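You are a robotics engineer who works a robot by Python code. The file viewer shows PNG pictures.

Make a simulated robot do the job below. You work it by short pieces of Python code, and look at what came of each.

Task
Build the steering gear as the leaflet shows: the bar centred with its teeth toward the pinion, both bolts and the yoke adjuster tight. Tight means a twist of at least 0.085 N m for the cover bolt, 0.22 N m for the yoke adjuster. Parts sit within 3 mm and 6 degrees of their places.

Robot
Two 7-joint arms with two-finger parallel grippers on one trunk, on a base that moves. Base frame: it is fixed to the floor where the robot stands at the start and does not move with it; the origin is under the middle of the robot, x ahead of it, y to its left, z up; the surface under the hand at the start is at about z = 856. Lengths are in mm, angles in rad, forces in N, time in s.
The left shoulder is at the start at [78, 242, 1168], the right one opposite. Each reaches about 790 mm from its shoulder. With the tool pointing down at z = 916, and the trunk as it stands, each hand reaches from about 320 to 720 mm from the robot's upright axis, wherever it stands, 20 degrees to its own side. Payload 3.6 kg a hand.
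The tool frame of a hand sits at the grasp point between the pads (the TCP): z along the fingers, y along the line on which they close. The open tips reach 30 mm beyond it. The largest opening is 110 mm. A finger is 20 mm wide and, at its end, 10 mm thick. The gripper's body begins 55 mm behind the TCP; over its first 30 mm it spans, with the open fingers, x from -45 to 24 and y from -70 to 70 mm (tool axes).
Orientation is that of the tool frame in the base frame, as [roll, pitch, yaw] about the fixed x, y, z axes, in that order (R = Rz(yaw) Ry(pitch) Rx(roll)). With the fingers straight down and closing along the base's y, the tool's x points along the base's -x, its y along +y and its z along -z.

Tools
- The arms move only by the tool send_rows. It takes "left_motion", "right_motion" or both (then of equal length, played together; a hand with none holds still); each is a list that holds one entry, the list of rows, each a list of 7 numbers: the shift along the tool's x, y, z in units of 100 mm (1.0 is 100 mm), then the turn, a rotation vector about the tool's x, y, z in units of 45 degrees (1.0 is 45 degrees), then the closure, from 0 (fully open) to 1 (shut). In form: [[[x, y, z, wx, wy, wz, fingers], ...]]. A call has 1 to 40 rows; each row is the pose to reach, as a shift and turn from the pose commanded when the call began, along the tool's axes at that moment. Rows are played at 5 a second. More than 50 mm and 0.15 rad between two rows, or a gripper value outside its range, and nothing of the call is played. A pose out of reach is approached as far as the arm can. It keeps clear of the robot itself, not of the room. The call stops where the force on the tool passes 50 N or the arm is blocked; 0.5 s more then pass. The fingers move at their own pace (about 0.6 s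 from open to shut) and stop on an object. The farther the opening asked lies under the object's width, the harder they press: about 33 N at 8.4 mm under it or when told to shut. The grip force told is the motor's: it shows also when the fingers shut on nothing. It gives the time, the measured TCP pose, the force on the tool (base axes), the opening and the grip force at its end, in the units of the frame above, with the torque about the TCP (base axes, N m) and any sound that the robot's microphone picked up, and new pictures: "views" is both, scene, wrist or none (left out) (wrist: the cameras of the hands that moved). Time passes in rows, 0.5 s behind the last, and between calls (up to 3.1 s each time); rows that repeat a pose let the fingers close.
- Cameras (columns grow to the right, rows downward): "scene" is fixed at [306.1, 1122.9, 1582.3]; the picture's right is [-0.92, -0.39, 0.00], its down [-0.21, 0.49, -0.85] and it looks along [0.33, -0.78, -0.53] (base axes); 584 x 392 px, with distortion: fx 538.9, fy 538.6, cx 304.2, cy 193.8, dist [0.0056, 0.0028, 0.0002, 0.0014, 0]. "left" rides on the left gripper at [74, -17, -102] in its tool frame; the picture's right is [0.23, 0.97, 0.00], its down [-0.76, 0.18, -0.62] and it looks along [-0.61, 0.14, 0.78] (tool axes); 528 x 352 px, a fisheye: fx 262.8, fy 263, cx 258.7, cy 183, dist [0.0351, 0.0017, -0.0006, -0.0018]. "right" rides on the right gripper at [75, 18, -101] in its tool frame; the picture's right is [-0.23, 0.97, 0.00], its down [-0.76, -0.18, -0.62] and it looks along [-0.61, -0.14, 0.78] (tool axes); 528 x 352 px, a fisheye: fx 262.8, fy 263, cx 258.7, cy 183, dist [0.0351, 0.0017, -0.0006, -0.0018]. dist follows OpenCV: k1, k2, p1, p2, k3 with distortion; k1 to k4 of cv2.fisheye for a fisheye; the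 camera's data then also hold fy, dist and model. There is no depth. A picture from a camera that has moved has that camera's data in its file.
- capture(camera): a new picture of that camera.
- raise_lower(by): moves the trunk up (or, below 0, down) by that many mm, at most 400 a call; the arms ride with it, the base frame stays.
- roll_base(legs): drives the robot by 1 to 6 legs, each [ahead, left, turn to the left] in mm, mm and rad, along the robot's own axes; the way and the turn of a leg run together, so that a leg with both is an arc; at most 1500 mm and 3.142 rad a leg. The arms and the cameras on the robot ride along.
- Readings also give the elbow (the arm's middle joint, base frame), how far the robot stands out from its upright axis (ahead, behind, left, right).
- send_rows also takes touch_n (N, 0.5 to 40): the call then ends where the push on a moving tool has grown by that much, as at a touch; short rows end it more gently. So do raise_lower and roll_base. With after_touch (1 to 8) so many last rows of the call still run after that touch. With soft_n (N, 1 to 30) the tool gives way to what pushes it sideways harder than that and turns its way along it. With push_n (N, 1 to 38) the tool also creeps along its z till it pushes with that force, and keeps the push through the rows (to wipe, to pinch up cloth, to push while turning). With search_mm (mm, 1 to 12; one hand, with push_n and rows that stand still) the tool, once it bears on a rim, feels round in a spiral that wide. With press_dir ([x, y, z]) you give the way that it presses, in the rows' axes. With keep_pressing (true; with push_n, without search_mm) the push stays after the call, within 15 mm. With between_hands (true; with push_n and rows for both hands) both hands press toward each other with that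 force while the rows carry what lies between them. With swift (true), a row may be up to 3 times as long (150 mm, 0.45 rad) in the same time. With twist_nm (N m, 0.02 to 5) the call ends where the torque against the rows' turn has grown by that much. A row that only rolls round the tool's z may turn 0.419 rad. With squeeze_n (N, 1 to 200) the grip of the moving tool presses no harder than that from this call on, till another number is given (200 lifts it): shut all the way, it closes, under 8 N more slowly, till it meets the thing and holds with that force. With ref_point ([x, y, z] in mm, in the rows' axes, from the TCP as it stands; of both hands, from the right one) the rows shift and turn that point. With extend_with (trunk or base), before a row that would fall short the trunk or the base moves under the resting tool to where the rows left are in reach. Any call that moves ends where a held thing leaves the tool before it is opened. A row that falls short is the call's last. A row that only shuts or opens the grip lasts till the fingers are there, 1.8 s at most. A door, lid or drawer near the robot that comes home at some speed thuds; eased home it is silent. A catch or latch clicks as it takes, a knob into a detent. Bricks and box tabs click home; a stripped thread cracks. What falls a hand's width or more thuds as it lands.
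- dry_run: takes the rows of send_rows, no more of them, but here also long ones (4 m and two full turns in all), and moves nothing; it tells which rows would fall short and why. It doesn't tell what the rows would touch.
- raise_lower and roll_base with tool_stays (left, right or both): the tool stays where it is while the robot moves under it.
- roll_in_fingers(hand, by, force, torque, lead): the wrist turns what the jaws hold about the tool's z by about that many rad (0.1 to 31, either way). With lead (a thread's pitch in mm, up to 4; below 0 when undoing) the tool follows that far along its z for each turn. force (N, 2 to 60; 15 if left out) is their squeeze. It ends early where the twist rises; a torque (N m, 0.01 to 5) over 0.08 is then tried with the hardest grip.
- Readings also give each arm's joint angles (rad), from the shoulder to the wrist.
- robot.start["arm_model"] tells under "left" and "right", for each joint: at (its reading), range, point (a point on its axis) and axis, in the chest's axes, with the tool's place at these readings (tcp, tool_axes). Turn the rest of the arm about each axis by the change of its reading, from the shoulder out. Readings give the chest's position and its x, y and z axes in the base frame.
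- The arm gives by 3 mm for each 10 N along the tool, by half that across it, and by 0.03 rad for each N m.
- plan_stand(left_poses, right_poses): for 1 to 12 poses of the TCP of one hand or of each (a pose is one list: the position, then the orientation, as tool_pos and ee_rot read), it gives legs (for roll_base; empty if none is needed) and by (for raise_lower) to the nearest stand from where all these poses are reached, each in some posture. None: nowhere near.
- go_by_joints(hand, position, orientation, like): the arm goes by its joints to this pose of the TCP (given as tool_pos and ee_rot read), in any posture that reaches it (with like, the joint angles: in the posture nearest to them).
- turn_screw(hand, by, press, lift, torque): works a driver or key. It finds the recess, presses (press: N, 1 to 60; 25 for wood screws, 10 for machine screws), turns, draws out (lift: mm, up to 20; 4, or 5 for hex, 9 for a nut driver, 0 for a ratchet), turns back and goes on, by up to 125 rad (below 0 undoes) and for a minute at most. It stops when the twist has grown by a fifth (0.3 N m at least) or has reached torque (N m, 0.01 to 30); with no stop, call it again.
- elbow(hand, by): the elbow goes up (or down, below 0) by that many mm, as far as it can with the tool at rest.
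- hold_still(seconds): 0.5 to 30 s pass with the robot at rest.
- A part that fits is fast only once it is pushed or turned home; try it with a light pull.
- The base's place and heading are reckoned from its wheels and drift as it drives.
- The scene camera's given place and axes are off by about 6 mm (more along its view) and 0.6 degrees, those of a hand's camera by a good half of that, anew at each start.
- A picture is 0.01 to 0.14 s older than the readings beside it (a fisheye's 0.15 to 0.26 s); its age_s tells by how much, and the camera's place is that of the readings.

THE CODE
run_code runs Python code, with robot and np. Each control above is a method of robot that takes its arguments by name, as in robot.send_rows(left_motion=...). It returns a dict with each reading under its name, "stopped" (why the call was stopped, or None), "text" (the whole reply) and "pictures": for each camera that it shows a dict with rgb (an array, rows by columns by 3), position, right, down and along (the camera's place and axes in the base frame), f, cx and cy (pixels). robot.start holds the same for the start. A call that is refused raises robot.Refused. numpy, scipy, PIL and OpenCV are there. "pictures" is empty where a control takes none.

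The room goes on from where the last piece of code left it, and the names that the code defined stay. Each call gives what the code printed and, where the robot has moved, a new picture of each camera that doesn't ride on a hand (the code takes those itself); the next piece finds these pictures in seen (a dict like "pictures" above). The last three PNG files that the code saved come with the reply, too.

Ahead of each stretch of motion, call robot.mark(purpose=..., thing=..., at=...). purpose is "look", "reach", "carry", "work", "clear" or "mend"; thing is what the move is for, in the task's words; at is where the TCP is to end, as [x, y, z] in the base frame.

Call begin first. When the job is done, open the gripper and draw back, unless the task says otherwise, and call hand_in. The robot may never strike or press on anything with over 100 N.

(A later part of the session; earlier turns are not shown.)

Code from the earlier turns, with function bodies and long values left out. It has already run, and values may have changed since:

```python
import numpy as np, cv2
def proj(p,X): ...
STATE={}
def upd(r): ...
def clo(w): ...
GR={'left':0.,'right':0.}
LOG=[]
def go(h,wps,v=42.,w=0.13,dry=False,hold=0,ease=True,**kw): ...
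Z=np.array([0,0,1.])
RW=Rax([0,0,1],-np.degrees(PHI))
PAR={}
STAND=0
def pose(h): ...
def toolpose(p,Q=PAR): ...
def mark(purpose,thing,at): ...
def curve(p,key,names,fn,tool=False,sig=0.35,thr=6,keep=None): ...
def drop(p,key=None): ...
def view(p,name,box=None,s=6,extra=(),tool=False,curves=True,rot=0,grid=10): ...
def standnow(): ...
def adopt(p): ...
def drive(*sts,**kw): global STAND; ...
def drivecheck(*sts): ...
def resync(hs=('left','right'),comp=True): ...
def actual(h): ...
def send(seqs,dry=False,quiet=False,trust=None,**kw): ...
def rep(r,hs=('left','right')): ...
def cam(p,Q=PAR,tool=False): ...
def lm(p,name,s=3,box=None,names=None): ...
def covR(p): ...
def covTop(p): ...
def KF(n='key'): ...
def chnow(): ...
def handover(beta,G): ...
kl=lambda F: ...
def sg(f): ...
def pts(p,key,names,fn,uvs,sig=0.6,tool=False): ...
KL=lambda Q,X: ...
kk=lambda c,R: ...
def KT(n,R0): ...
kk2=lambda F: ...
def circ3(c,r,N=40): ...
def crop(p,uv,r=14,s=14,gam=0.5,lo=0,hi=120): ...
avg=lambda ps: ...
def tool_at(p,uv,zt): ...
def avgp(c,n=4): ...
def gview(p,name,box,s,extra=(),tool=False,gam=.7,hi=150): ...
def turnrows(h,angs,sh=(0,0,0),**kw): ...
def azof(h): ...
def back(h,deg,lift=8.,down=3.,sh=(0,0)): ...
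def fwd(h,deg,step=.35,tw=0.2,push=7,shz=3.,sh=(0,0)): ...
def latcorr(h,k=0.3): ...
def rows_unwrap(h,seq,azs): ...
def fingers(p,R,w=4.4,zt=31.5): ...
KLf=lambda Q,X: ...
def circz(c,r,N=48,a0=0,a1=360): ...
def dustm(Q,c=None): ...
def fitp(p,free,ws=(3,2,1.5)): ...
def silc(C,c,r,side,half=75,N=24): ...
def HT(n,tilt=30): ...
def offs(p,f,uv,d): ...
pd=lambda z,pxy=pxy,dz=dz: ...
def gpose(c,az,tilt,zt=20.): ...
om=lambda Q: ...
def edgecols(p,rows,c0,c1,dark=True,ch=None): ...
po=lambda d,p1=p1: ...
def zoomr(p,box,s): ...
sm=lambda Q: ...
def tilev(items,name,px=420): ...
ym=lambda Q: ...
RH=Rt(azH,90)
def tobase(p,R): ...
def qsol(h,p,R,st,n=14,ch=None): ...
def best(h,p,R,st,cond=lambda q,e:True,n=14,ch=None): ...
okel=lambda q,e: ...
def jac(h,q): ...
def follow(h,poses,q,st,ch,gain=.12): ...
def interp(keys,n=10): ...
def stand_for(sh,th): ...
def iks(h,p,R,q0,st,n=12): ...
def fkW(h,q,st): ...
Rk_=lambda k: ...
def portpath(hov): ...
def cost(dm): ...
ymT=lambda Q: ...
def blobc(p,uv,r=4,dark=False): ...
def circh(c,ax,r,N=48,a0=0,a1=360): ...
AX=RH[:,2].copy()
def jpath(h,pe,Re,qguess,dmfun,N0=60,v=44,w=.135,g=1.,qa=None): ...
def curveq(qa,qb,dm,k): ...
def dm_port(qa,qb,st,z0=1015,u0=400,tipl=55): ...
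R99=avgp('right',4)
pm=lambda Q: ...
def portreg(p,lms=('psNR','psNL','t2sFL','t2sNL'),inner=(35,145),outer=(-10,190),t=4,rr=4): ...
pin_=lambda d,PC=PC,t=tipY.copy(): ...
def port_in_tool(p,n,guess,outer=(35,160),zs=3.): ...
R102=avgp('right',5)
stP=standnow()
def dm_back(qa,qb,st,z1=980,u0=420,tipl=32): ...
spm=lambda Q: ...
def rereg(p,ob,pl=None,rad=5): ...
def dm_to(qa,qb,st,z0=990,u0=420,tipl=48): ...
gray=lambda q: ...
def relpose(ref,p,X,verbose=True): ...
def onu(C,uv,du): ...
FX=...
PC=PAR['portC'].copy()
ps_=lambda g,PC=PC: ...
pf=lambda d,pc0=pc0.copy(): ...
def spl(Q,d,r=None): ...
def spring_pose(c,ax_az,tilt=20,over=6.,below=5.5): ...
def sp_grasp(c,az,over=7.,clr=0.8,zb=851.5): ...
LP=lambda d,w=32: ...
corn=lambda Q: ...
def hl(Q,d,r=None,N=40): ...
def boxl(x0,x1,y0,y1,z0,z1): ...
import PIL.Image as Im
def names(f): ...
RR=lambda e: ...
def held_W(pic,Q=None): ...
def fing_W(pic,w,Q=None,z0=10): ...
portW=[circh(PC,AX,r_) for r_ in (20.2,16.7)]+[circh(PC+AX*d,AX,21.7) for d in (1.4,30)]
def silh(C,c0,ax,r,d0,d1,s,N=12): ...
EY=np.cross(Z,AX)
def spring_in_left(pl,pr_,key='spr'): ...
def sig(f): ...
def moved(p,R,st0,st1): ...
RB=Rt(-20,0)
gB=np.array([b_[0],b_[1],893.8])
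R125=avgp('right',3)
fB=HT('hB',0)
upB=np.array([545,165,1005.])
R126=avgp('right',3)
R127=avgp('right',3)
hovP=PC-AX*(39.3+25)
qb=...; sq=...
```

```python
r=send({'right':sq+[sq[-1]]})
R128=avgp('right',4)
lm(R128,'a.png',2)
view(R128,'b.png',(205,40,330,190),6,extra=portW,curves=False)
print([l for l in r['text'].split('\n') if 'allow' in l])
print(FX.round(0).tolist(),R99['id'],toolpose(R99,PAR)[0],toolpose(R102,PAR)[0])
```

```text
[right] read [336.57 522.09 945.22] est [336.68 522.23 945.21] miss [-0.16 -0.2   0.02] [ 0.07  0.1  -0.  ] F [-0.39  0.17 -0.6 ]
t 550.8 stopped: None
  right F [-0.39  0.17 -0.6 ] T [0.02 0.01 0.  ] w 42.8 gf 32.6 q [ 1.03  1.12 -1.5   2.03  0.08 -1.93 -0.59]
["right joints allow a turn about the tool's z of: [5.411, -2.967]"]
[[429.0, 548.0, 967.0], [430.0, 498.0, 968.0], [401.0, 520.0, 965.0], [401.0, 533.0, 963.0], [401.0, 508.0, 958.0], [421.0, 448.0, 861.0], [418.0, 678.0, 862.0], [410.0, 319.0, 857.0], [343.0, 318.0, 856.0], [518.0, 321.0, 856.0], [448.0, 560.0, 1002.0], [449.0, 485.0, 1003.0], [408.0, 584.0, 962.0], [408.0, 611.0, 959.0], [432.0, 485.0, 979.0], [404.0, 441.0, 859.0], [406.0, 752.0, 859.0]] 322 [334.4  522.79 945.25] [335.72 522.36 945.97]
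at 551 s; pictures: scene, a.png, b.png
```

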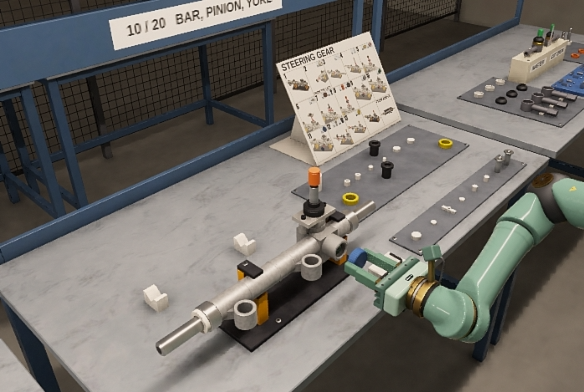

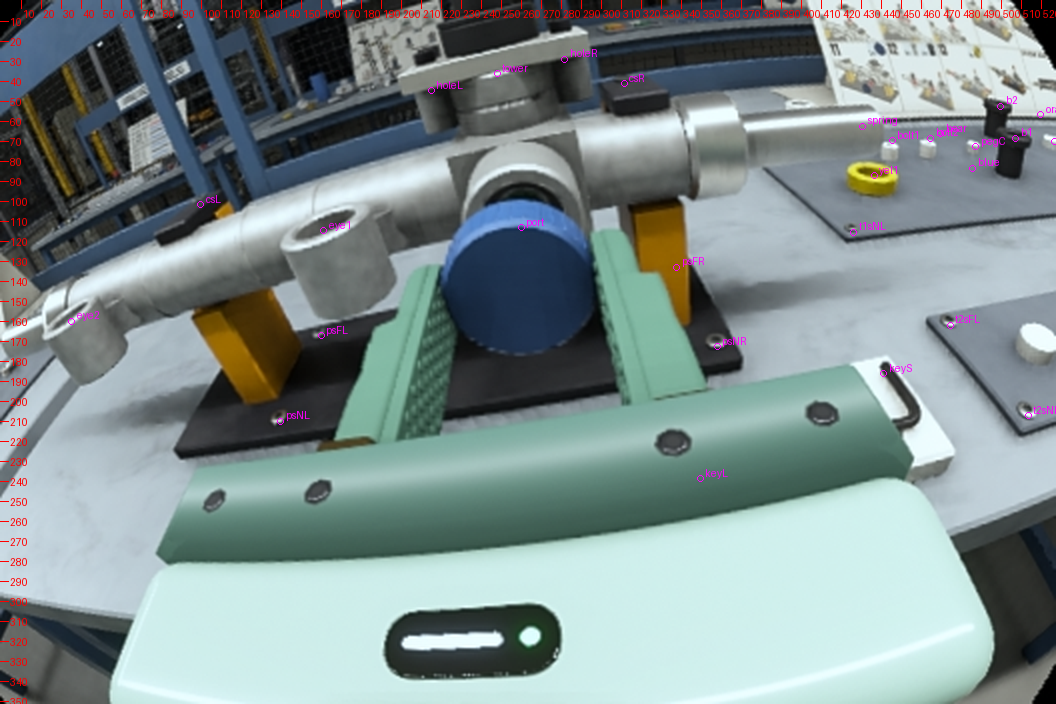

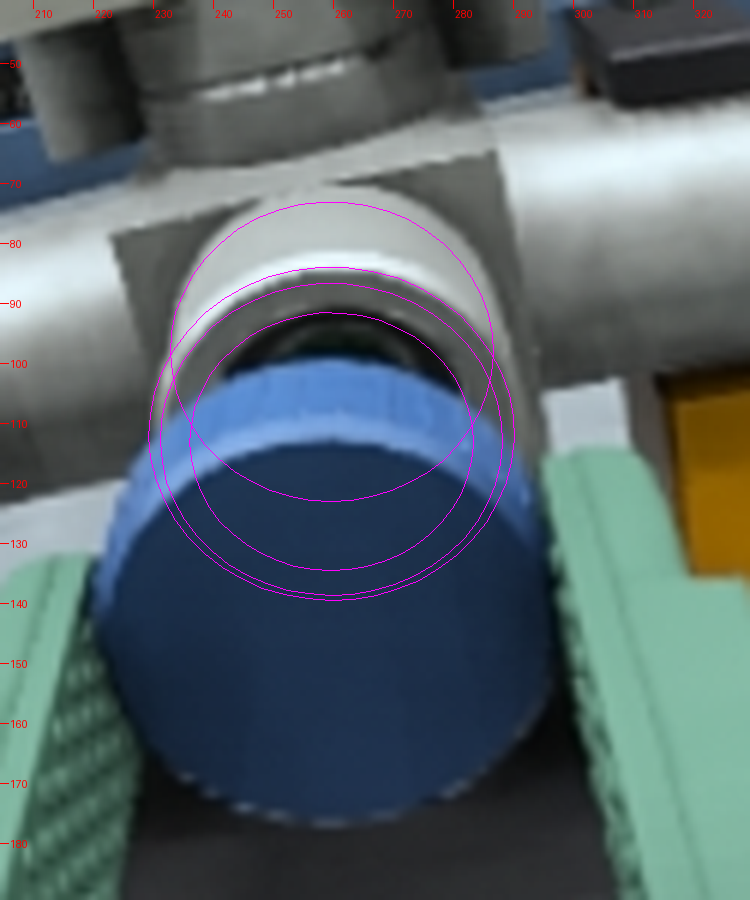

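```python
Xf=np.delete(FX,[4],0)
relpose(R99,R128,Xf);pA,RA=toolpose(R128,PAR)
def portoff(p):
    p_,R_=toolpose(p,PAR);t_=p_+R_@fB(PAR,20.5)-PC
    print('tip d %.1f  left %.2f  up %.2f'%(t_@AX,t_@EY,t_[2]),' axis mrad',((R_[:,2]-AX)*1000).round(1))
portoff(R128)
curve(R128,'hb',['hB'],lambda Q,C:fB(Q,0,20.6,36,-60,60),tool=True)
curve(R128,'hb2',['hB'],lambda Q,C:fB(Q,0,20.9,24,125,235),tool=True)
drop(R125);fitp(R128,['hB'],ws=(2,1.5));portoff(R128)
view(R128,'b.png',(215,60,305,135),10,extra=portW[:2],curves=False)
view(R128,'a.png',(205,90,315,190),8,extra=[fB(PAR,14,22),fB(PAR,1.4,22)],tool=True)
```

```text
[ 1.01  1.63 -1.55 -5.81  3.14 -6.94] [0.2 0.1 0.4 0.8 0.3 0.1 0.  0.1 0.1 1.5 0.3 0.1 0.2 0.4 0.2 0.1]
tip d -24.0  left 1.28  up -1.71  axis mrad [ 0.1 -7.  -4.2]
{'hB': array([ 0.46,  0.21, 17.4 ,  0.  , -0.  ])}
tip d -25.4  left 1.08  up -1.25  axis mrad [ 0.1 -7.  -4.2]
at 551 s; pictures: b.png, a.png
```

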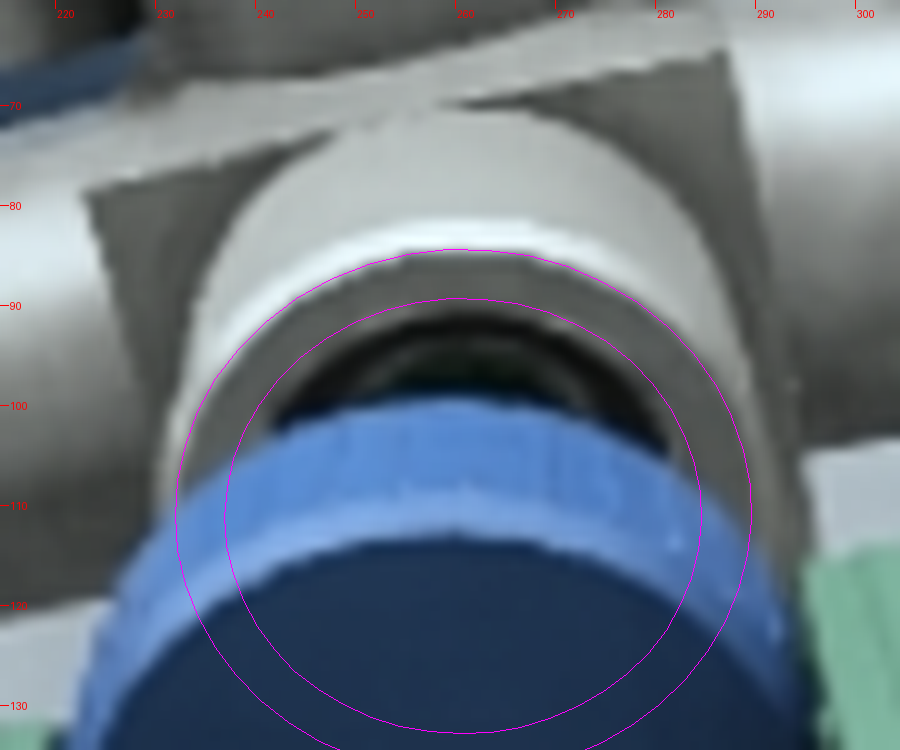

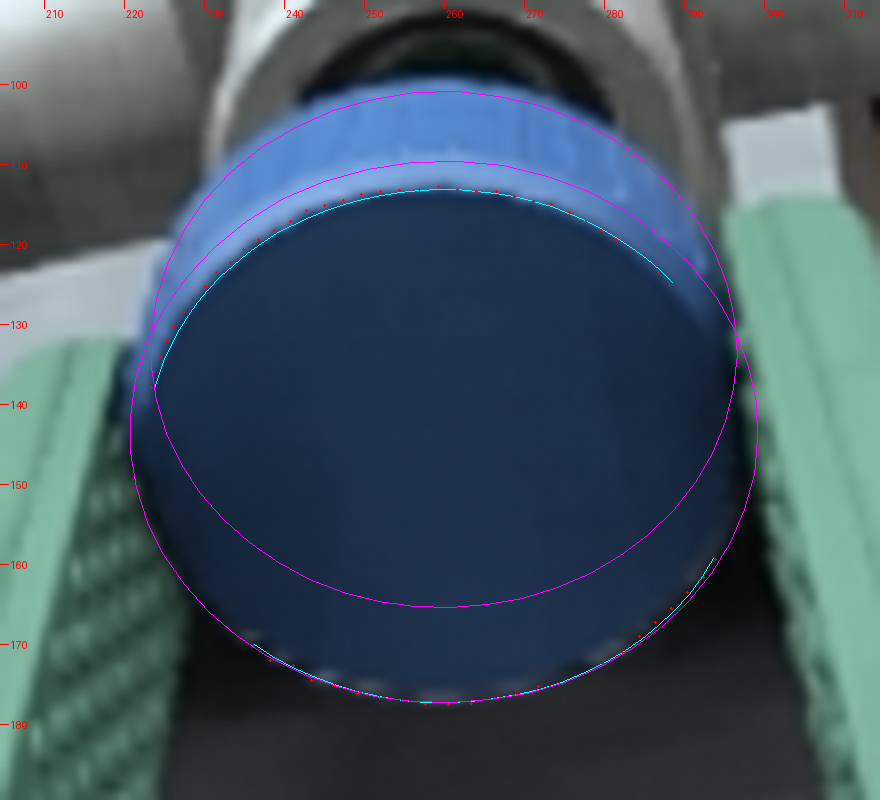

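```python
drop(R128,'hb');drop(R128,'hb2');PAR['hB'][:]=[.2,0,18.3,0,0]
adopt(R128);pr,Rr=pose('right')
tB=lambda d:PC+AX*d-RH@fB(PAR,20.5)
print(pr,tB(-24))
sr=[(tB(d_),RH,1.0) for d_ in (-20,-15,-10,-6,-3,-1,.5,2,3.5,5,6.5)]
mark('carry','yoke adjuster',tB(2))
r=send({'right':sr},touch_n=5)
R129=avgp('right',4)
relpose(R128,R129,np.delete(FX,[2,3,4],0));portoff(R129)
view(R129,'b.png',(205,60,320,190),7,extra=portW[:2],curves=False)
```

```text
[337.69 523.86 943.66] [338.22 522.31 945.  ]
  [right] read [363.42 520.69 945.52] est [363.39 522.64 945.  ] miss [-5.36 -1.87  0.52] [ 0.42 -0.04  0.35] F [-2.44 -1.46 -2.5 ]
t 553.3 stopped: stopped in row 10 (right hand): the force on the tool changed by as much as was asked; the commanded pose now lies on the row's line, as far along as the tool got
  right F [-2.44 -1.46 -2.5 ] T [0.02 0.04 0.03] w 42.8 gf 33.3 q [ 1.07  1.12 -1.51  1.95  0.04 -1.8  -0.62]
[ -0.78   2.6   -1.7   -5.74  -2.77 -17.93] [ 0.5  0.3 49.  17.2  3.3  5.   2.9  0.5  0.4  1.   2.6  2.3 16.2  0.8]
tip d 0.4  left 0.20  up -1.05  axis mrad [  0.1 -11.8   3.4]
at 553 s; pictures: scene, b.png
```

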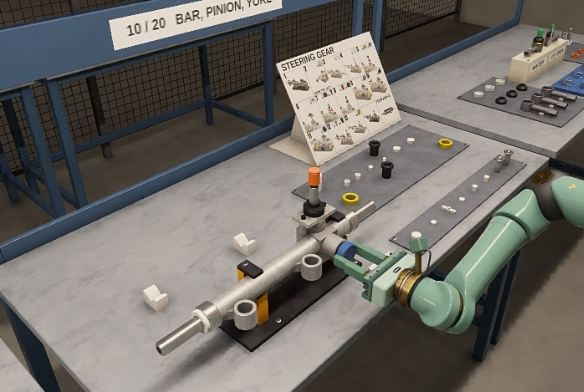

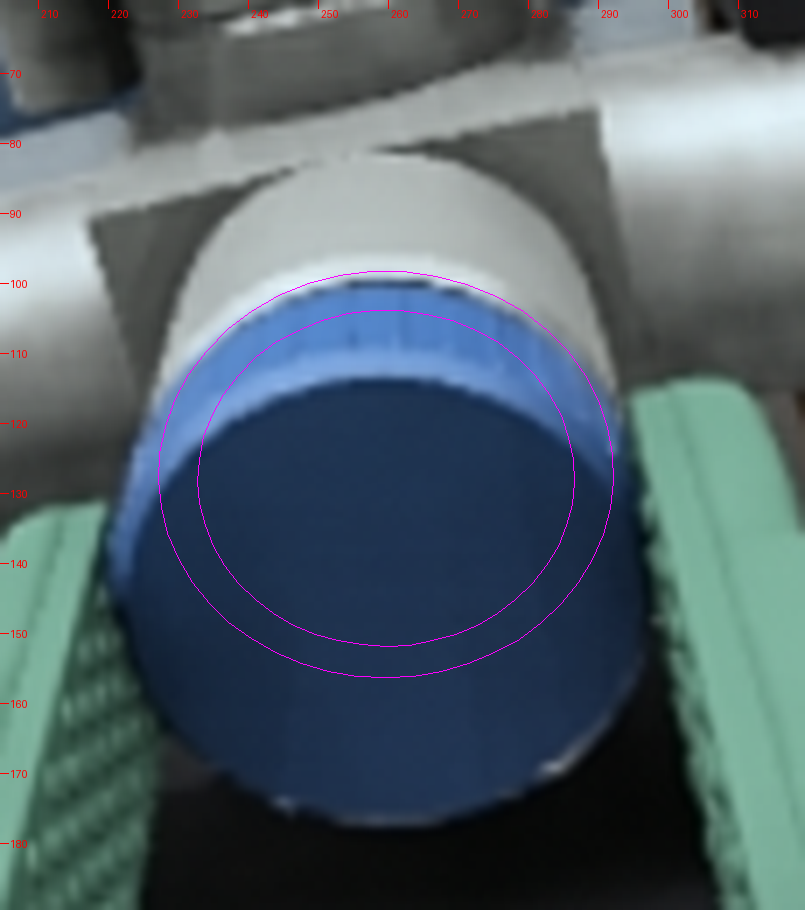

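```python
S28=avgp('scene',4)
Im.fromarray(cv2.resize(S28['rgb'][225:280,315:385],None,fx=14,fy=14,interpolation=cv2.INTER_CUBIC)).save('c.png')
g_=lambda q:cv2.cvtColor(q['rgb'],cv2.COLOR_RGB2GRAY)
X2=np.array([FX[0],FX[1],FX[5],FX[6],FX[9],FX[10],FX[11],FX[12],FX[13],FX[14],FX[16],PAR['psFL'],PAR['t1sNL'],PAR['t2sFL'],PAR['yel1']])
u0=proj(cam(R128,PAR,False),X2);PAR['e%d'%R129['id']][:]=0;drop(R129)
u1=proj(cam(R129,PAR,False),X2)
A_=R128['rgb'].copy();B_=R129['rgb'].copy()
A_=cv2.resize(A_,None,fx=2,fy=2);B_=cv2.resize(B_,None,fx=2,fy=2)
for i_,(a_,b2_) in enumerate(zip(u0,u1)):
    for I_,u_ in((A_,a_),(B_,b2_)):
        c_=tuple(int(x_) for x_ in (u_+.5)*2);cv2.circle(I_,c_,3,(255,0,255),1);cv2.putText(I_,str(i_),(c_[0]+4,c_[1]-4),0,.4,(255,0,255))
Im.fromarray(np.vstack([A_[:480],B_[:520]])).save('a.png')
```

```text
at 553 s; pictures: c.png, a.png
```

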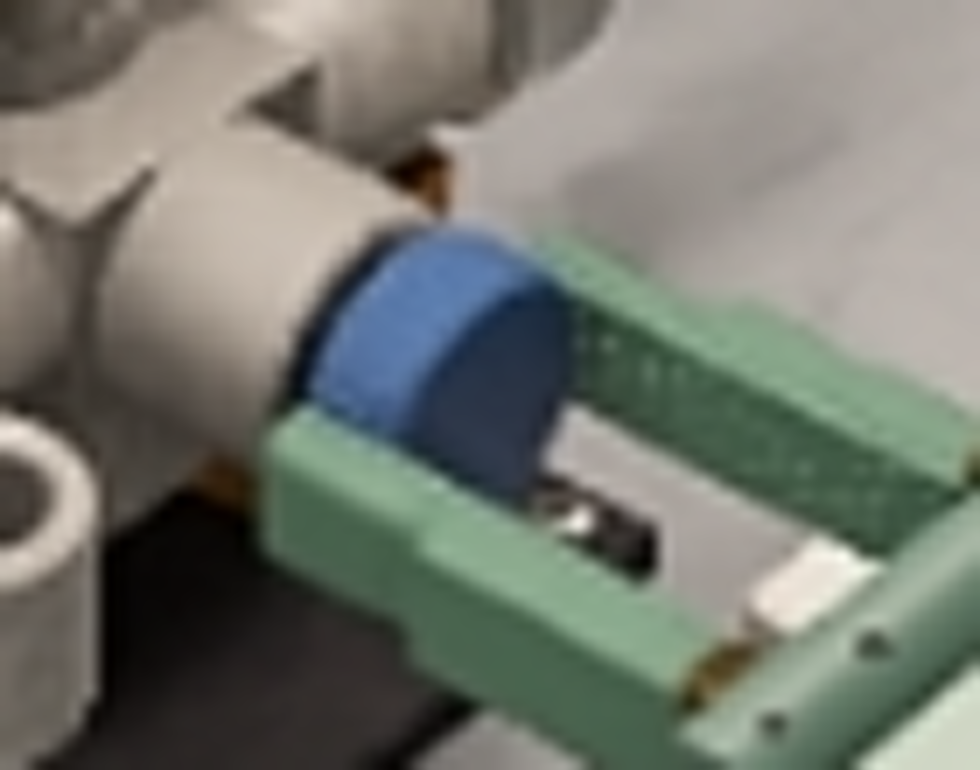

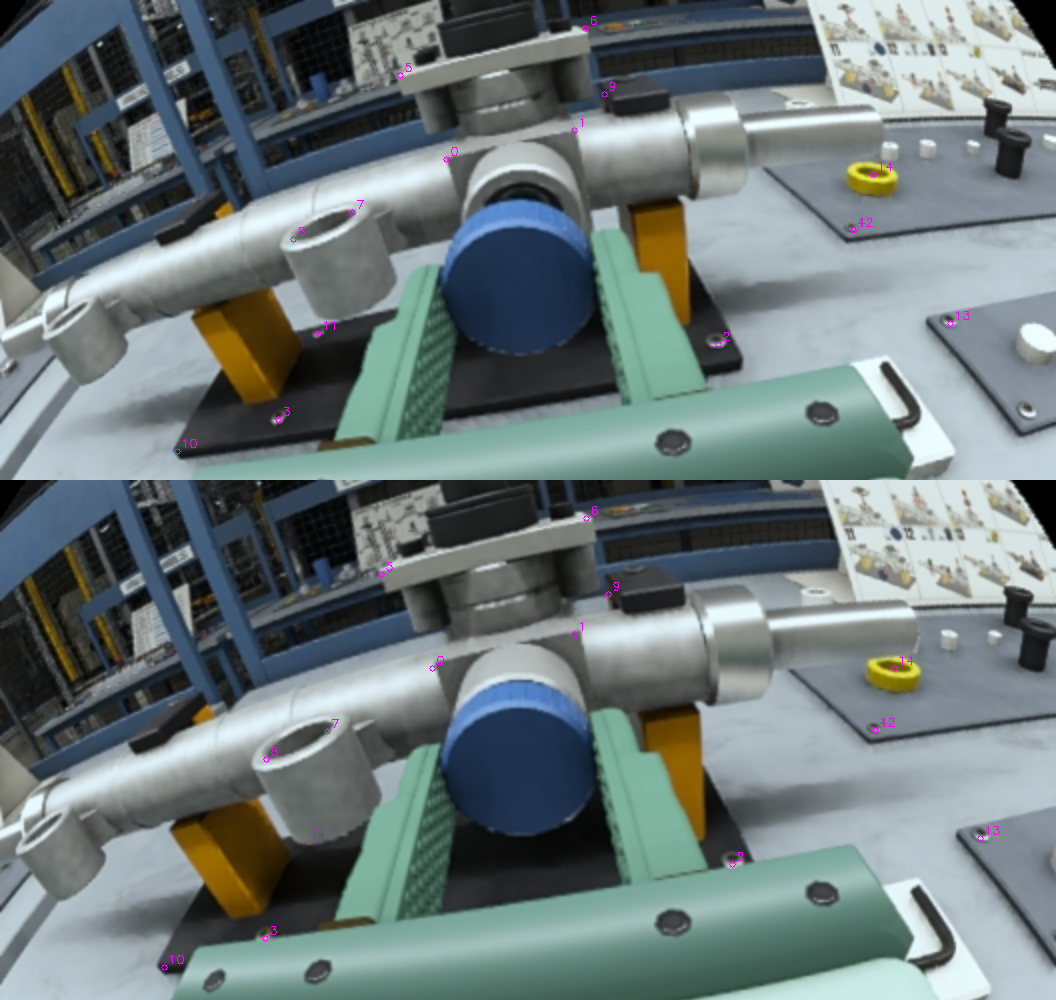

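```python
X3=X2[[0,1,5,6,7,8,12,13,14]]
relpose(R128,R129,X3);portoff(R129)
view(R129,'b.png',(205,65,315,135),9,extra=portW[:1]+[circh(PC+AX*28.5,AX,21.7)],curves=False)
view(R128,'a.png',(205,55,315,125),9,extra=portW[:1]+[circh(PC+AX*28.5,AX,21.7)],curves=False)
print(STATE['right_force'],STATE['right_torque'])
```

```text
[ 0.3   1.41 -2.02 -5.07 -6.22 -2.54] [0.1 0.6 0.4 0.1 1.7 2.5 0.5 0.3 0.6]
tip d 1.5  left -0.41  up -1.24  axis mrad [-0.1  3.6  6.8]
[-2.8, -0.5, -2.5] [0.03, 0.03, 0.03]
at 553 s; pictures: b.png, a.png
```

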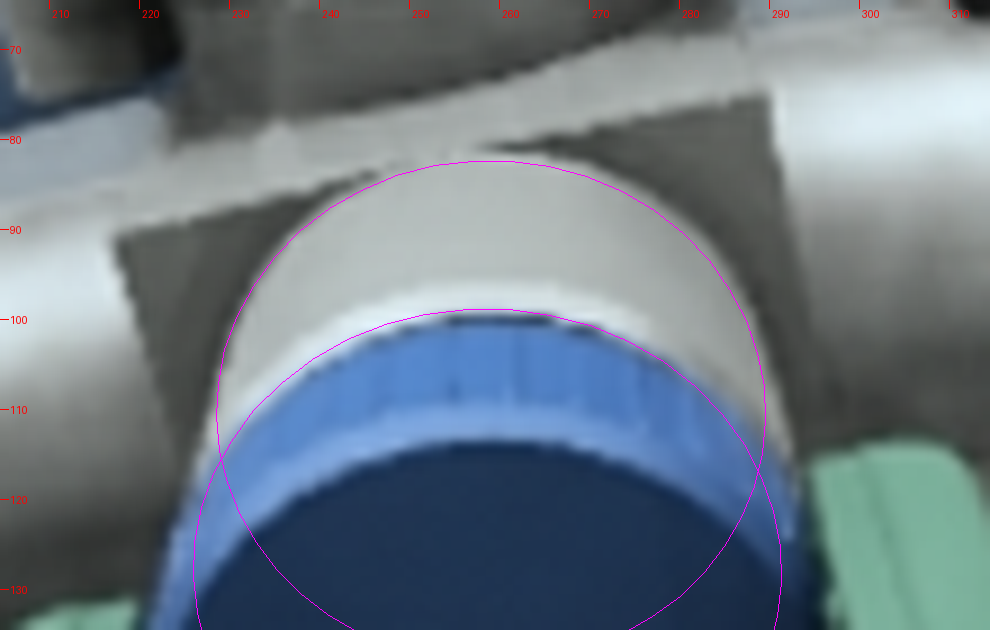

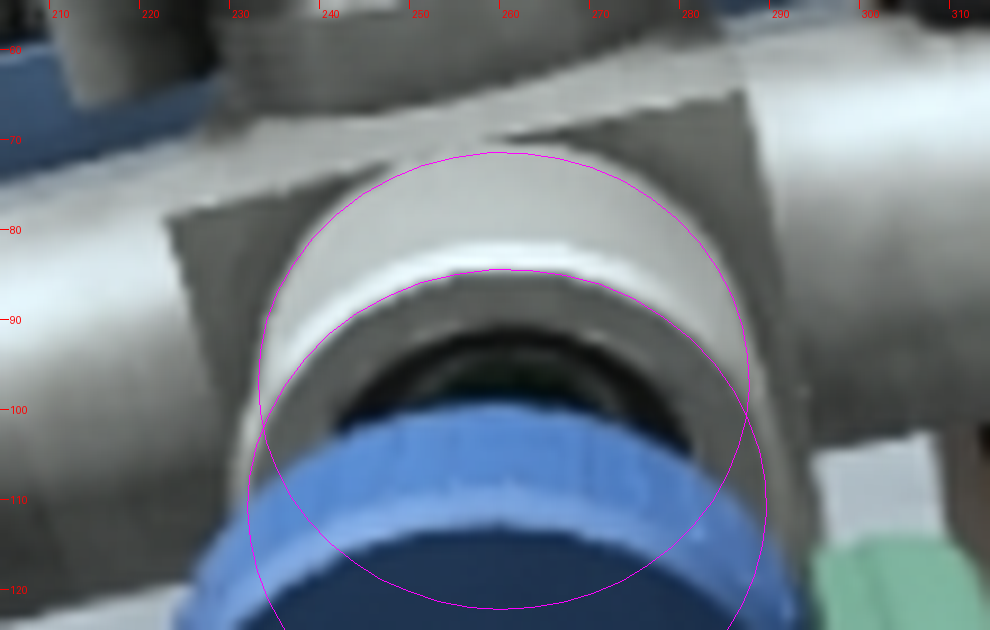

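```python
def rollang(h='right'):
    R_=actual(h)[1];x_=RH.T@R_[:,0];return np.degrees(np.arctan2(x_[1],x_[0]))
def stat(r,h='right'):
    p_,R_=actual(h);t_=p_-PC
    print('  tcp d %.1f left %.1f up %.1f roll %.0f axis'%(t_@AX,t_@EY,t_[2],rollang(h)),((R_[:,2]-AX)*1000).round(0),'Tz %.3f'%(np.array(r[h+'_torque'])@(RW.T@R_[:,2])),[l for l in r['text'].split('\n') if 'allow' in l and h in l])
stat(r)
mark('work','yoke adjuster',pose('right')[0]+AX*3)
r=turnrows('right',[0,0,.08,.25,.5,.78,1.06,1.34,1.62,1.9,2.15,2.35],push_n=8,twist_nm=.15);stat(r)
R130=avgp('right',3);S29=avgp('scene',3)
Im.fromarray(R130['rgb']).resize((1056,704),Im.LANCZOS).save('a.png')
Im.fromarray(np.hstack([cv2.resize(q['rgb'][225:280,315:385],None,fx=10,fy=10,interpolation=cv2.INTER_CUBIC) for q in (S28,S29)])).save('c.png')
```

```text
tcp d -37.6 left -2.0 up 0.3 roll 0 axis [-0.  6.  1.] Tz 0.018 ["right joints allow a turn about the tool's z of: [5.585, -2.967]"]
 W [364.37 522.59 947.32] az -89 z [1.   0.02 0.  ] meanF [0. 0. 0.]
t 556.1 stopped: None
  right F [-10.16  -0.84  -0.3 ] T [-0.06  0.02 -0.04] w 42.8 gf 32.9 q [ 0.56  1.01 -0.86  1.94 -0.18 -1.59  1.4 ]
  tcp d -36.7 left -0.1 up 2.1 roll 135 axis [-0.  8.  4.] Tz -0.061 ["right joints allow a turn about the tool's z of: [3.316, -5.236]"]
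at 556 s; pictures: scene, a.png, c.png
```

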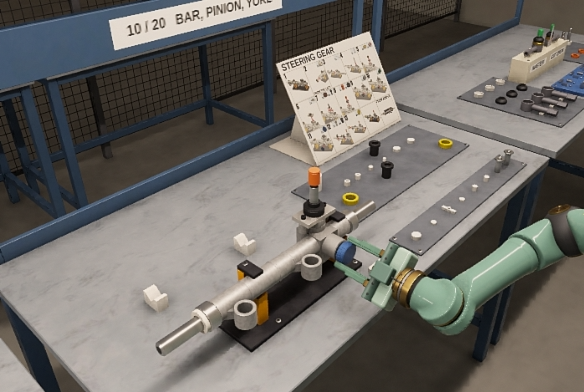

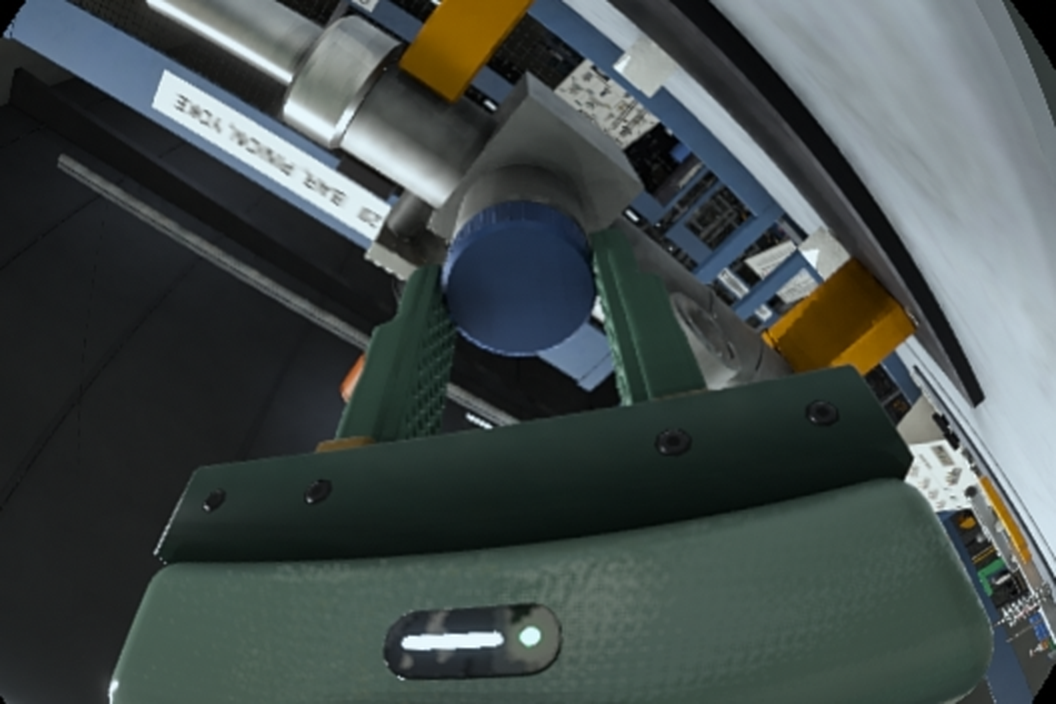

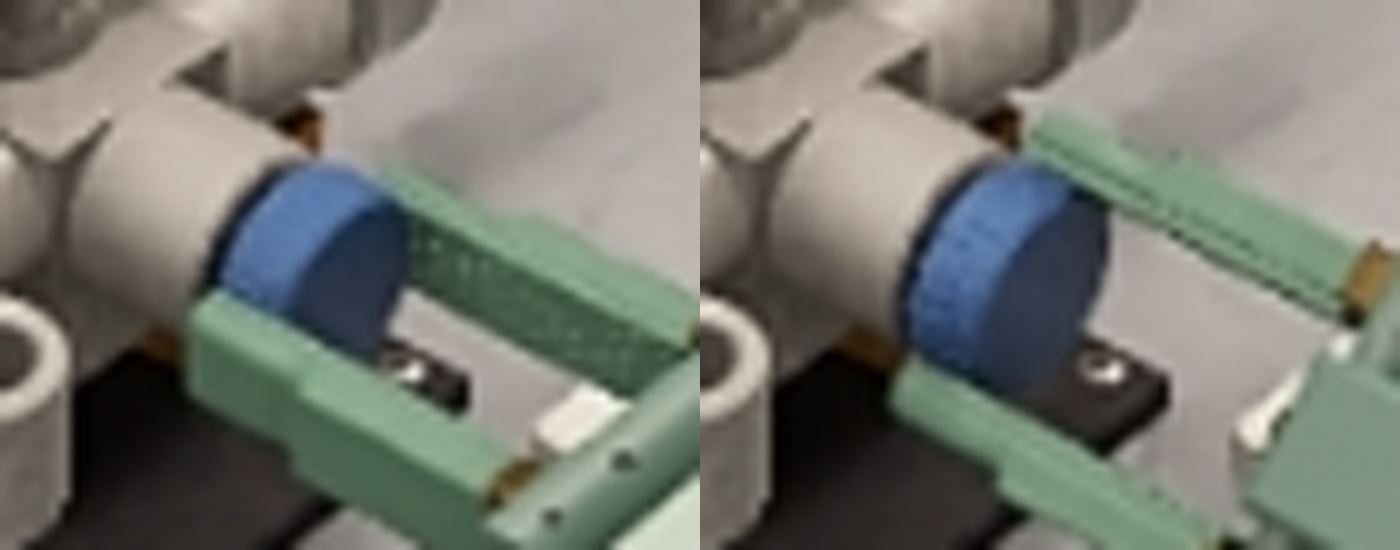

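```python
def zrows(h,zs,g=None,**kw):
    rows=[[0,0,z_/100,0,0,0,GR[h] if g is None else g] for z_ in zs]
    r=robot.send_rows(**{h+'_motion':[rows]},**kw);upd(r);LOG.append({k:v for k,v in r.items() if k!='pictures'});resync((h,))
    if g is not None: GR[h]=g
    print(' meanF',RW@np.array(r.get(h+'_mean force',[0,0,0])));rep(r,(h,));return r
r=zrows('right',[-2.5,-4.5,-5.5,-5.5,-5.5]);stat(r)
S30=avgp('scene',3)
Im.fromarray(np.hstack([cv2.resize(q['rgb'][225:280,315:385],None,fx=10,fy=10,interpolation=cv2.INTER_CUBIC) for q in (S29,S30)])).save('c.png')
```

```text
meanF [3.86 2.11 0.26]
t 557.1 stopped: None
  right F [ 4.5   2.24 -0.3 ] T [-0.03  0.01  0.04] w 42.8 gf 33.0 q [ 0.56  1.02 -0.85  1.95 -0.18 -1.6   1.4 ]
  tcp d -36.7 left -0.1 up 2.1 roll 135 axis [-0.  8.  4.] Tz -0.025 ["right joints allow a turn about the tool's z of: [3.316, -5.236]"]
at 557 s; pictures: scene, c.png
```

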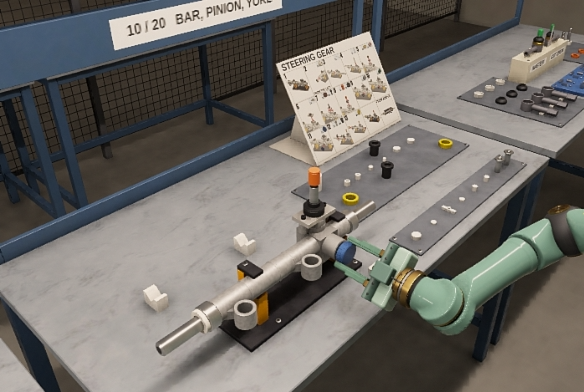

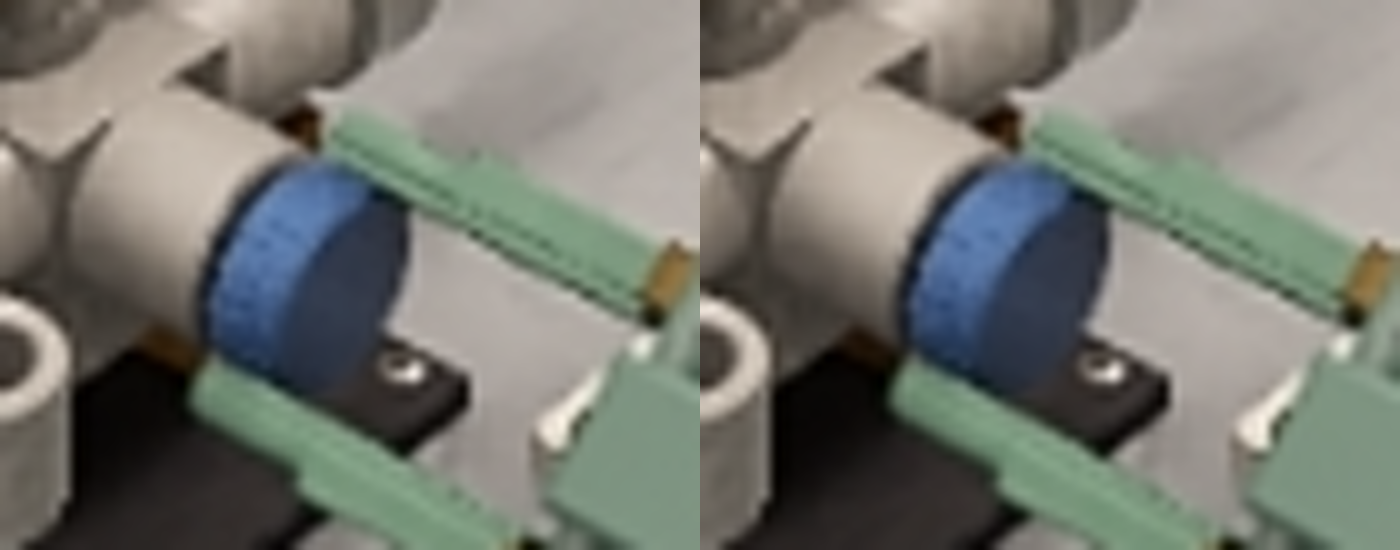

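```python
def regrip(h,a,dz=0.,w=53,**kw):
    go_=clo(w);n_=int(np.ceil(a/.41));u_=np.pi/4
    rows=[[0,0,dz/100,0,0,0,go_]]+[[0,0,dz/100,0,0,-a*k_/n_/u_,go_] for k_ in range(1,n_+1)]+[[0,0,dz/100,0,0,-a/u_,1.0]]
    r=robot.send_rows(**{h+'_motion':[rows]},**kw);upd(r);LOG.append({k:v for k,v in r.items() if k!='pictures'});resync((h,));GR[h]=1.0;rep(r,(h,));return r
u_=np.pi/4
print(robot.dry_run(right_motion=[[[0,0,.017,0,0,-4.6*k_/12/u_,clo(53)] for k_ in range(1,13)]])['text'])
```

```text
every row is in reach
at 557 s; pictures: scene
```

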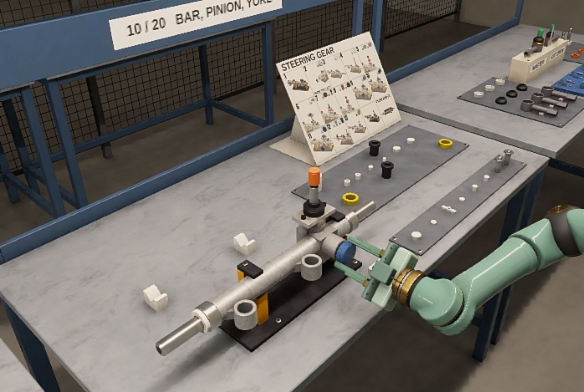

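```python
def regrip(h,a,dz=0.,w=54,**kw):
    go_=clo(w);n_=int(np.ceil(a/.41));u_=np.pi/4
    rows=([[0,0,dz/100,0,0,0,GR[h]]] if dz else [])+[[0,0,dz/100,0,0,0,go_]]+[[0,0,dz/100,0,0,-a*k_/n_/u_,go_] for k_ in range(1,n_+1)]+[[0,0,dz/100,0,0,-a/u_,go_],[0,0,dz/100,0,0,-a/u_,1.0]]
    r=robot.send_rows(**{h+'_motion':[rows]},**kw);upd(r);LOG.append({k:v for k,v in r.items() if k!='pictures'});resync((h,));GR[h]=1.0;rep(r,(h,));return r
r=regrip('right',4.5,1.6,squeeze_n=18);stat(r)
R131=avgp('right',2);S31=avgp('scene',3)
Im.fromarray(R131['rgb']).resize((1056,704),Im.LANCZOS).save('a.png')
Im.fromarray(np.hstack([cv2.resize(q['rgb'][225:280,315:385],None,fx=10,fy=10,interpolation=cv2.INTER_CUBIC) for q in (S30,S31)])).save('c.png')
```

```text
t 561.4 stopped: None
  right F [ 0.18  0.93 -0.1 ] T [ 0.   -0.04 -0.03] w 42.8 gf 16.5 q [ 1.39  1.1  -1.9   1.95  0.17 -1.9  -2.59]
  tcp d -35.3 left -0.8 up 2.4 roll -123 axis [-0. 12.  2.] Tz 0.004 ["right joints allow a turn about the tool's z of: [6.283, -0.698]"]
at 561 s; pictures: scene, a.png, c.png
```

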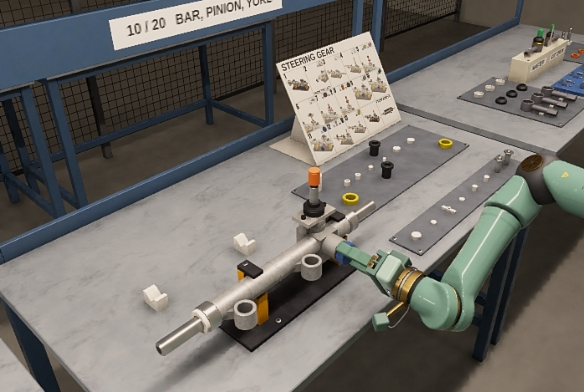

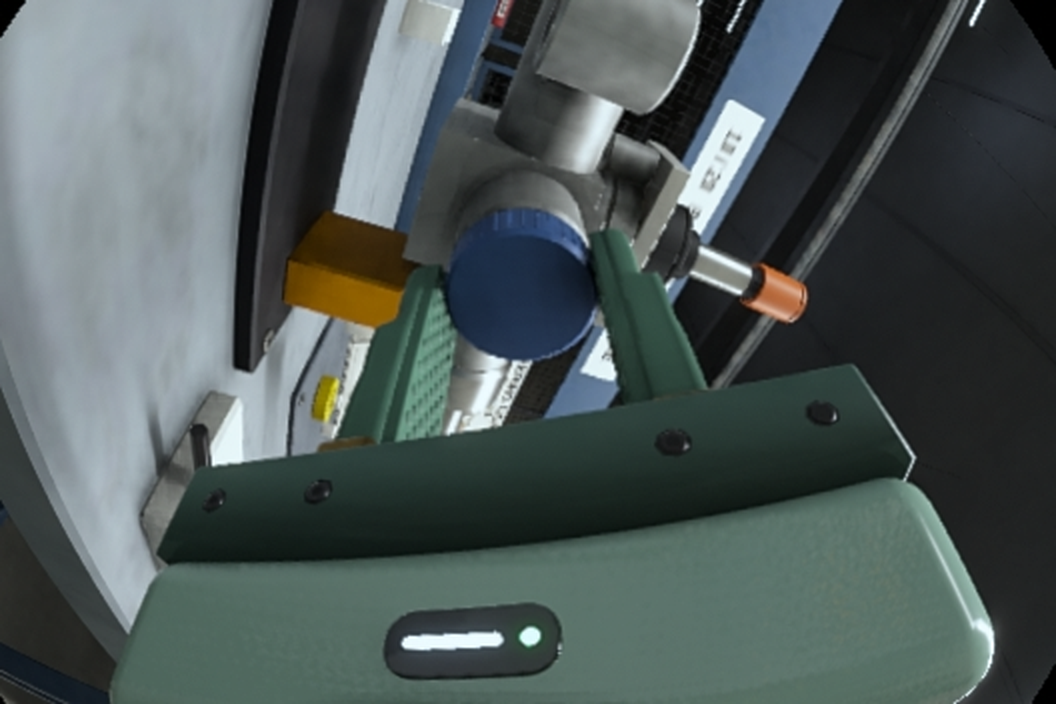

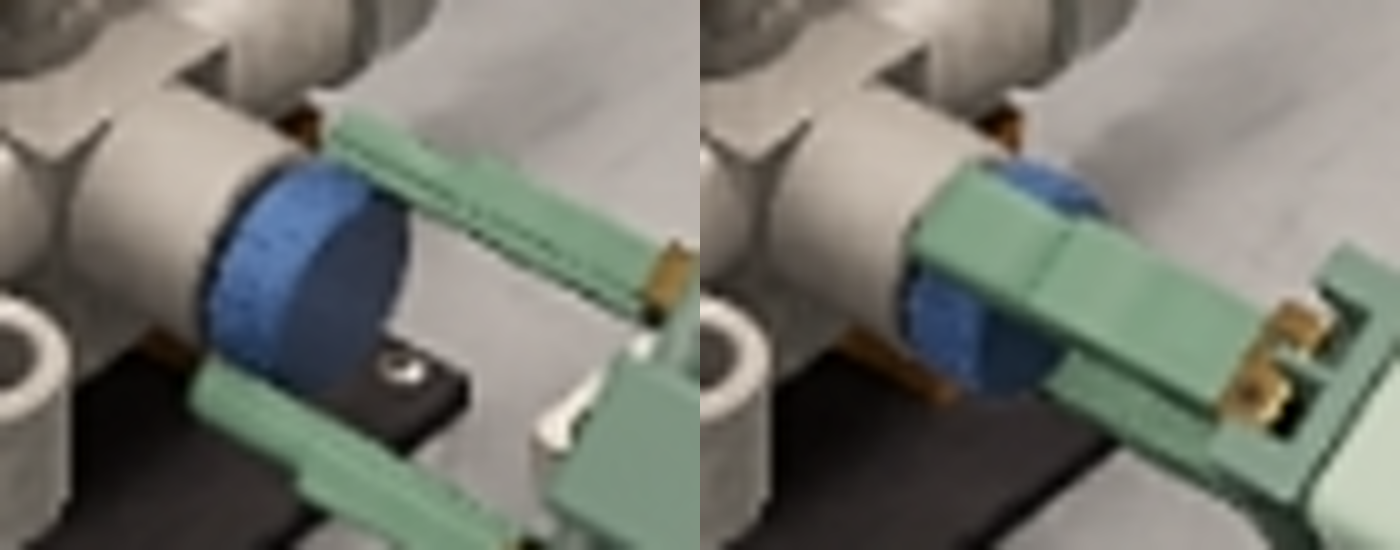

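```python
an=[.1,.3]+list(np.linspace(.3,4.5,15)[1:])
r=turnrows('right',an,sh=(0,0,.6),twist_nm=.3);stat(r)
print([l for l in r['text'].split('\n') if 'twist' in l or 'torque' in l or 'turn' in l])
S32=avgp('scene',3)
Im.fromarray(np.hstack([cv2.resize(q['rgb'][225:280,315:385],None,fx=10,fy=10,interpolation=cv2.INTER_CUBIC) for q in (S30,S32)])).save('c.png')
```

```text
W [364.51 520.91 947.72] az -89 z [1.   0.02 0.  ] meanF [0. 0. 0.]
t 564.9 stopped: None
  right F [ 1.96 -0.65  0.  ] T [-0.03  0.01  0.05] w 42.5 gf 15.6 q [ 0.55  1.02 -0.85  1.95 -0.19 -1.59  1.4 ]
  tcp d -36.5 left -1.7 up 2.5 roll 135 axis [-0.  3.  5.] Tz -0.025 ["right joints allow a turn about the tool's z of: [3.316, -5.236]"]
['left_torque: [0.01, 0.02, 0.0]', 'right_torque: [-0.02, 0.02, 0.05]', "right joints allow a turn about the tool's z of: [3.316, -5.236]"]
at 565 s; pictures: scene, c.png
```

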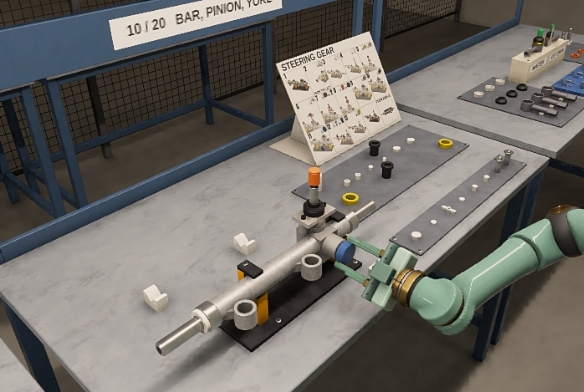

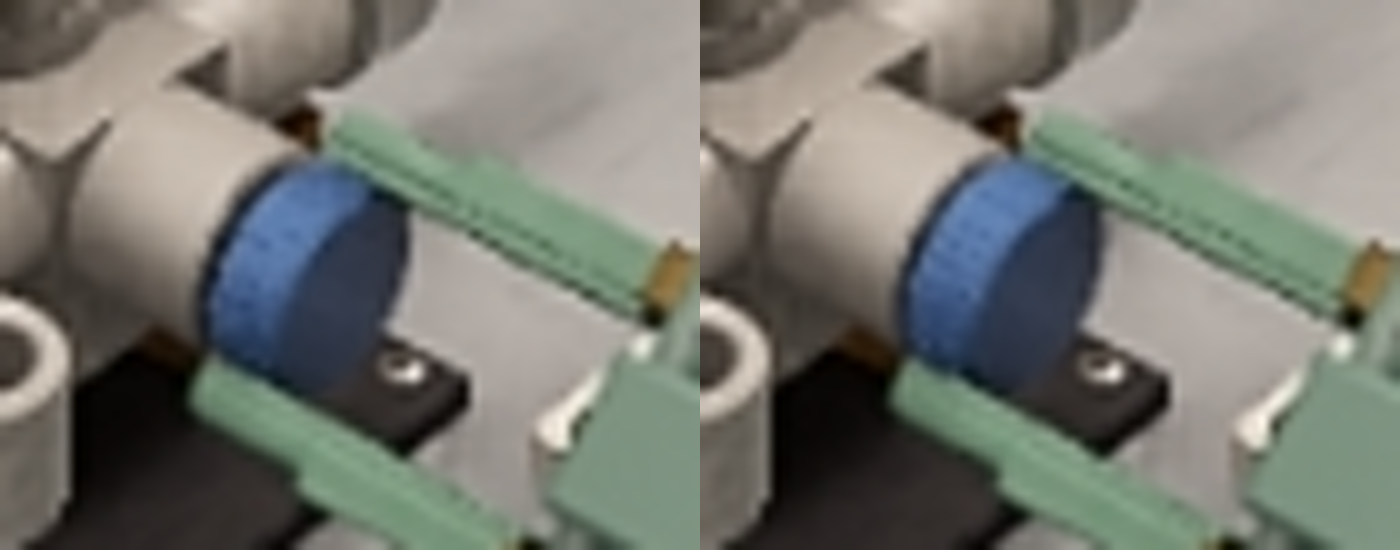

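```python
r=regrip('right',4.5,0);stat(r)
r=turnrows('right',an,sh=(0,0,.9),twist_nm=.3);stat(r)
S33=avgp('scene',3)
Im.fromarray(np.hstack([cv2.resize(q['rgb'][225:280,315:385],None,fx=10,fy=10,interpolation=cv2.INTER_CUBIC) for q in (S32,S33)])).save('c.png')
```

```text
t 569.7 stopped: None
  right F [-2.73  1.    0.3 ] T [-0.    0.04 -0.01] w 43.1 gf 15.7 q [ 1.4   1.1  -1.91  1.95  0.18 -1.9  -2.59]
  tcp d -35.6 left -1.6 up 1.8 roll -123 axis [-0.  8.  2.] Tz -0.004 ["right joints allow a turn about the tool's z of: [6.283, -0.698]"]
 W [366.43 520.19 947.82] az -89 z [1.   0.02 0.  ] meanF [0. 0. 0.]
t 573.3 stopped: None
  right F [-1.49 -1.42 -0.1 ] T [-0.08 -0.03  0.  ] w 43.1 gf 15.6 q [ 0.58  1.03 -0.88  1.94 -0.18 -1.6   1.42]
  tcp d -34.6 left -2.5 up 2.6 roll 135 axis [-0.  6.  2.] Tz -0.085 ["right joints allow a turn about the tool's z of: [3.316, -5.236]"]
at 573 s; pictures: scene, c.png
```

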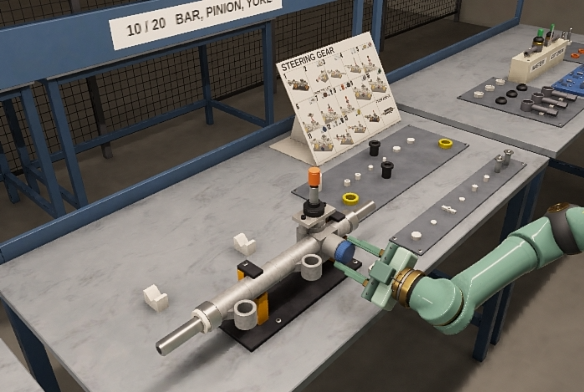

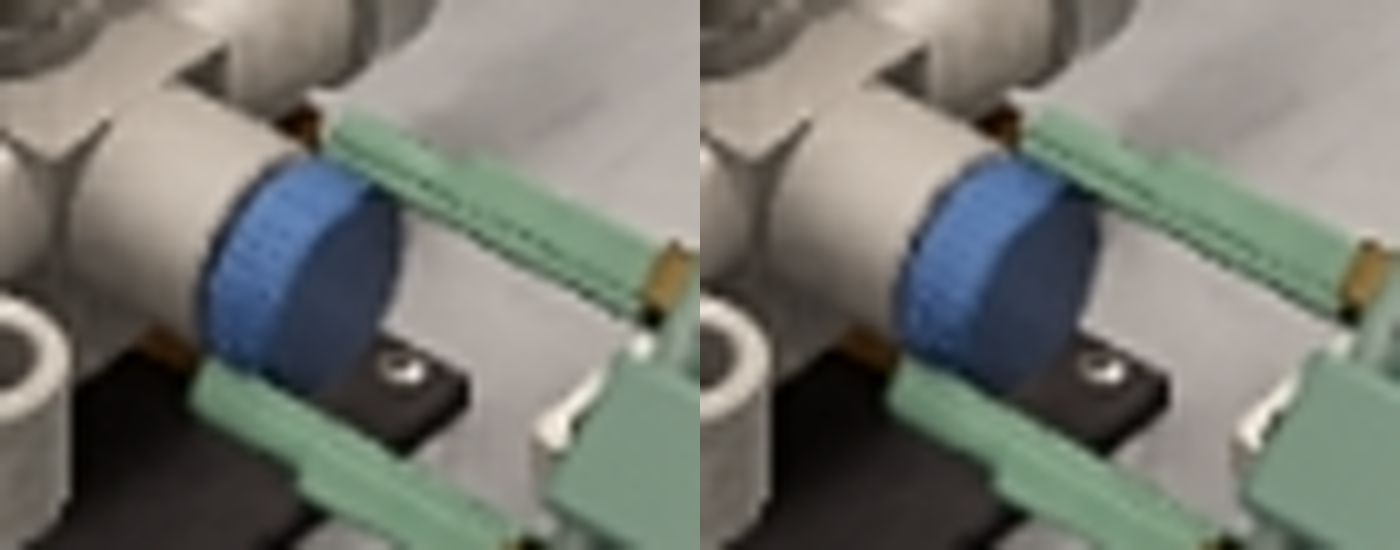

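```python
R132=avgp('right',4)
gview(R132,'a.png',(205,85,315,195),8,extra=[fB(PAR,0,20.6),fB(PAR,16,22)],tool=True,gam=.6,hi=160)
print(actual('right')[1])
```

```text
[[ 0.02 -0.01  1.  ]
 [-0.71  0.71  0.02]
 [-0.71 -0.71  0.  ]]
at 573 s; pictures: a.png
```

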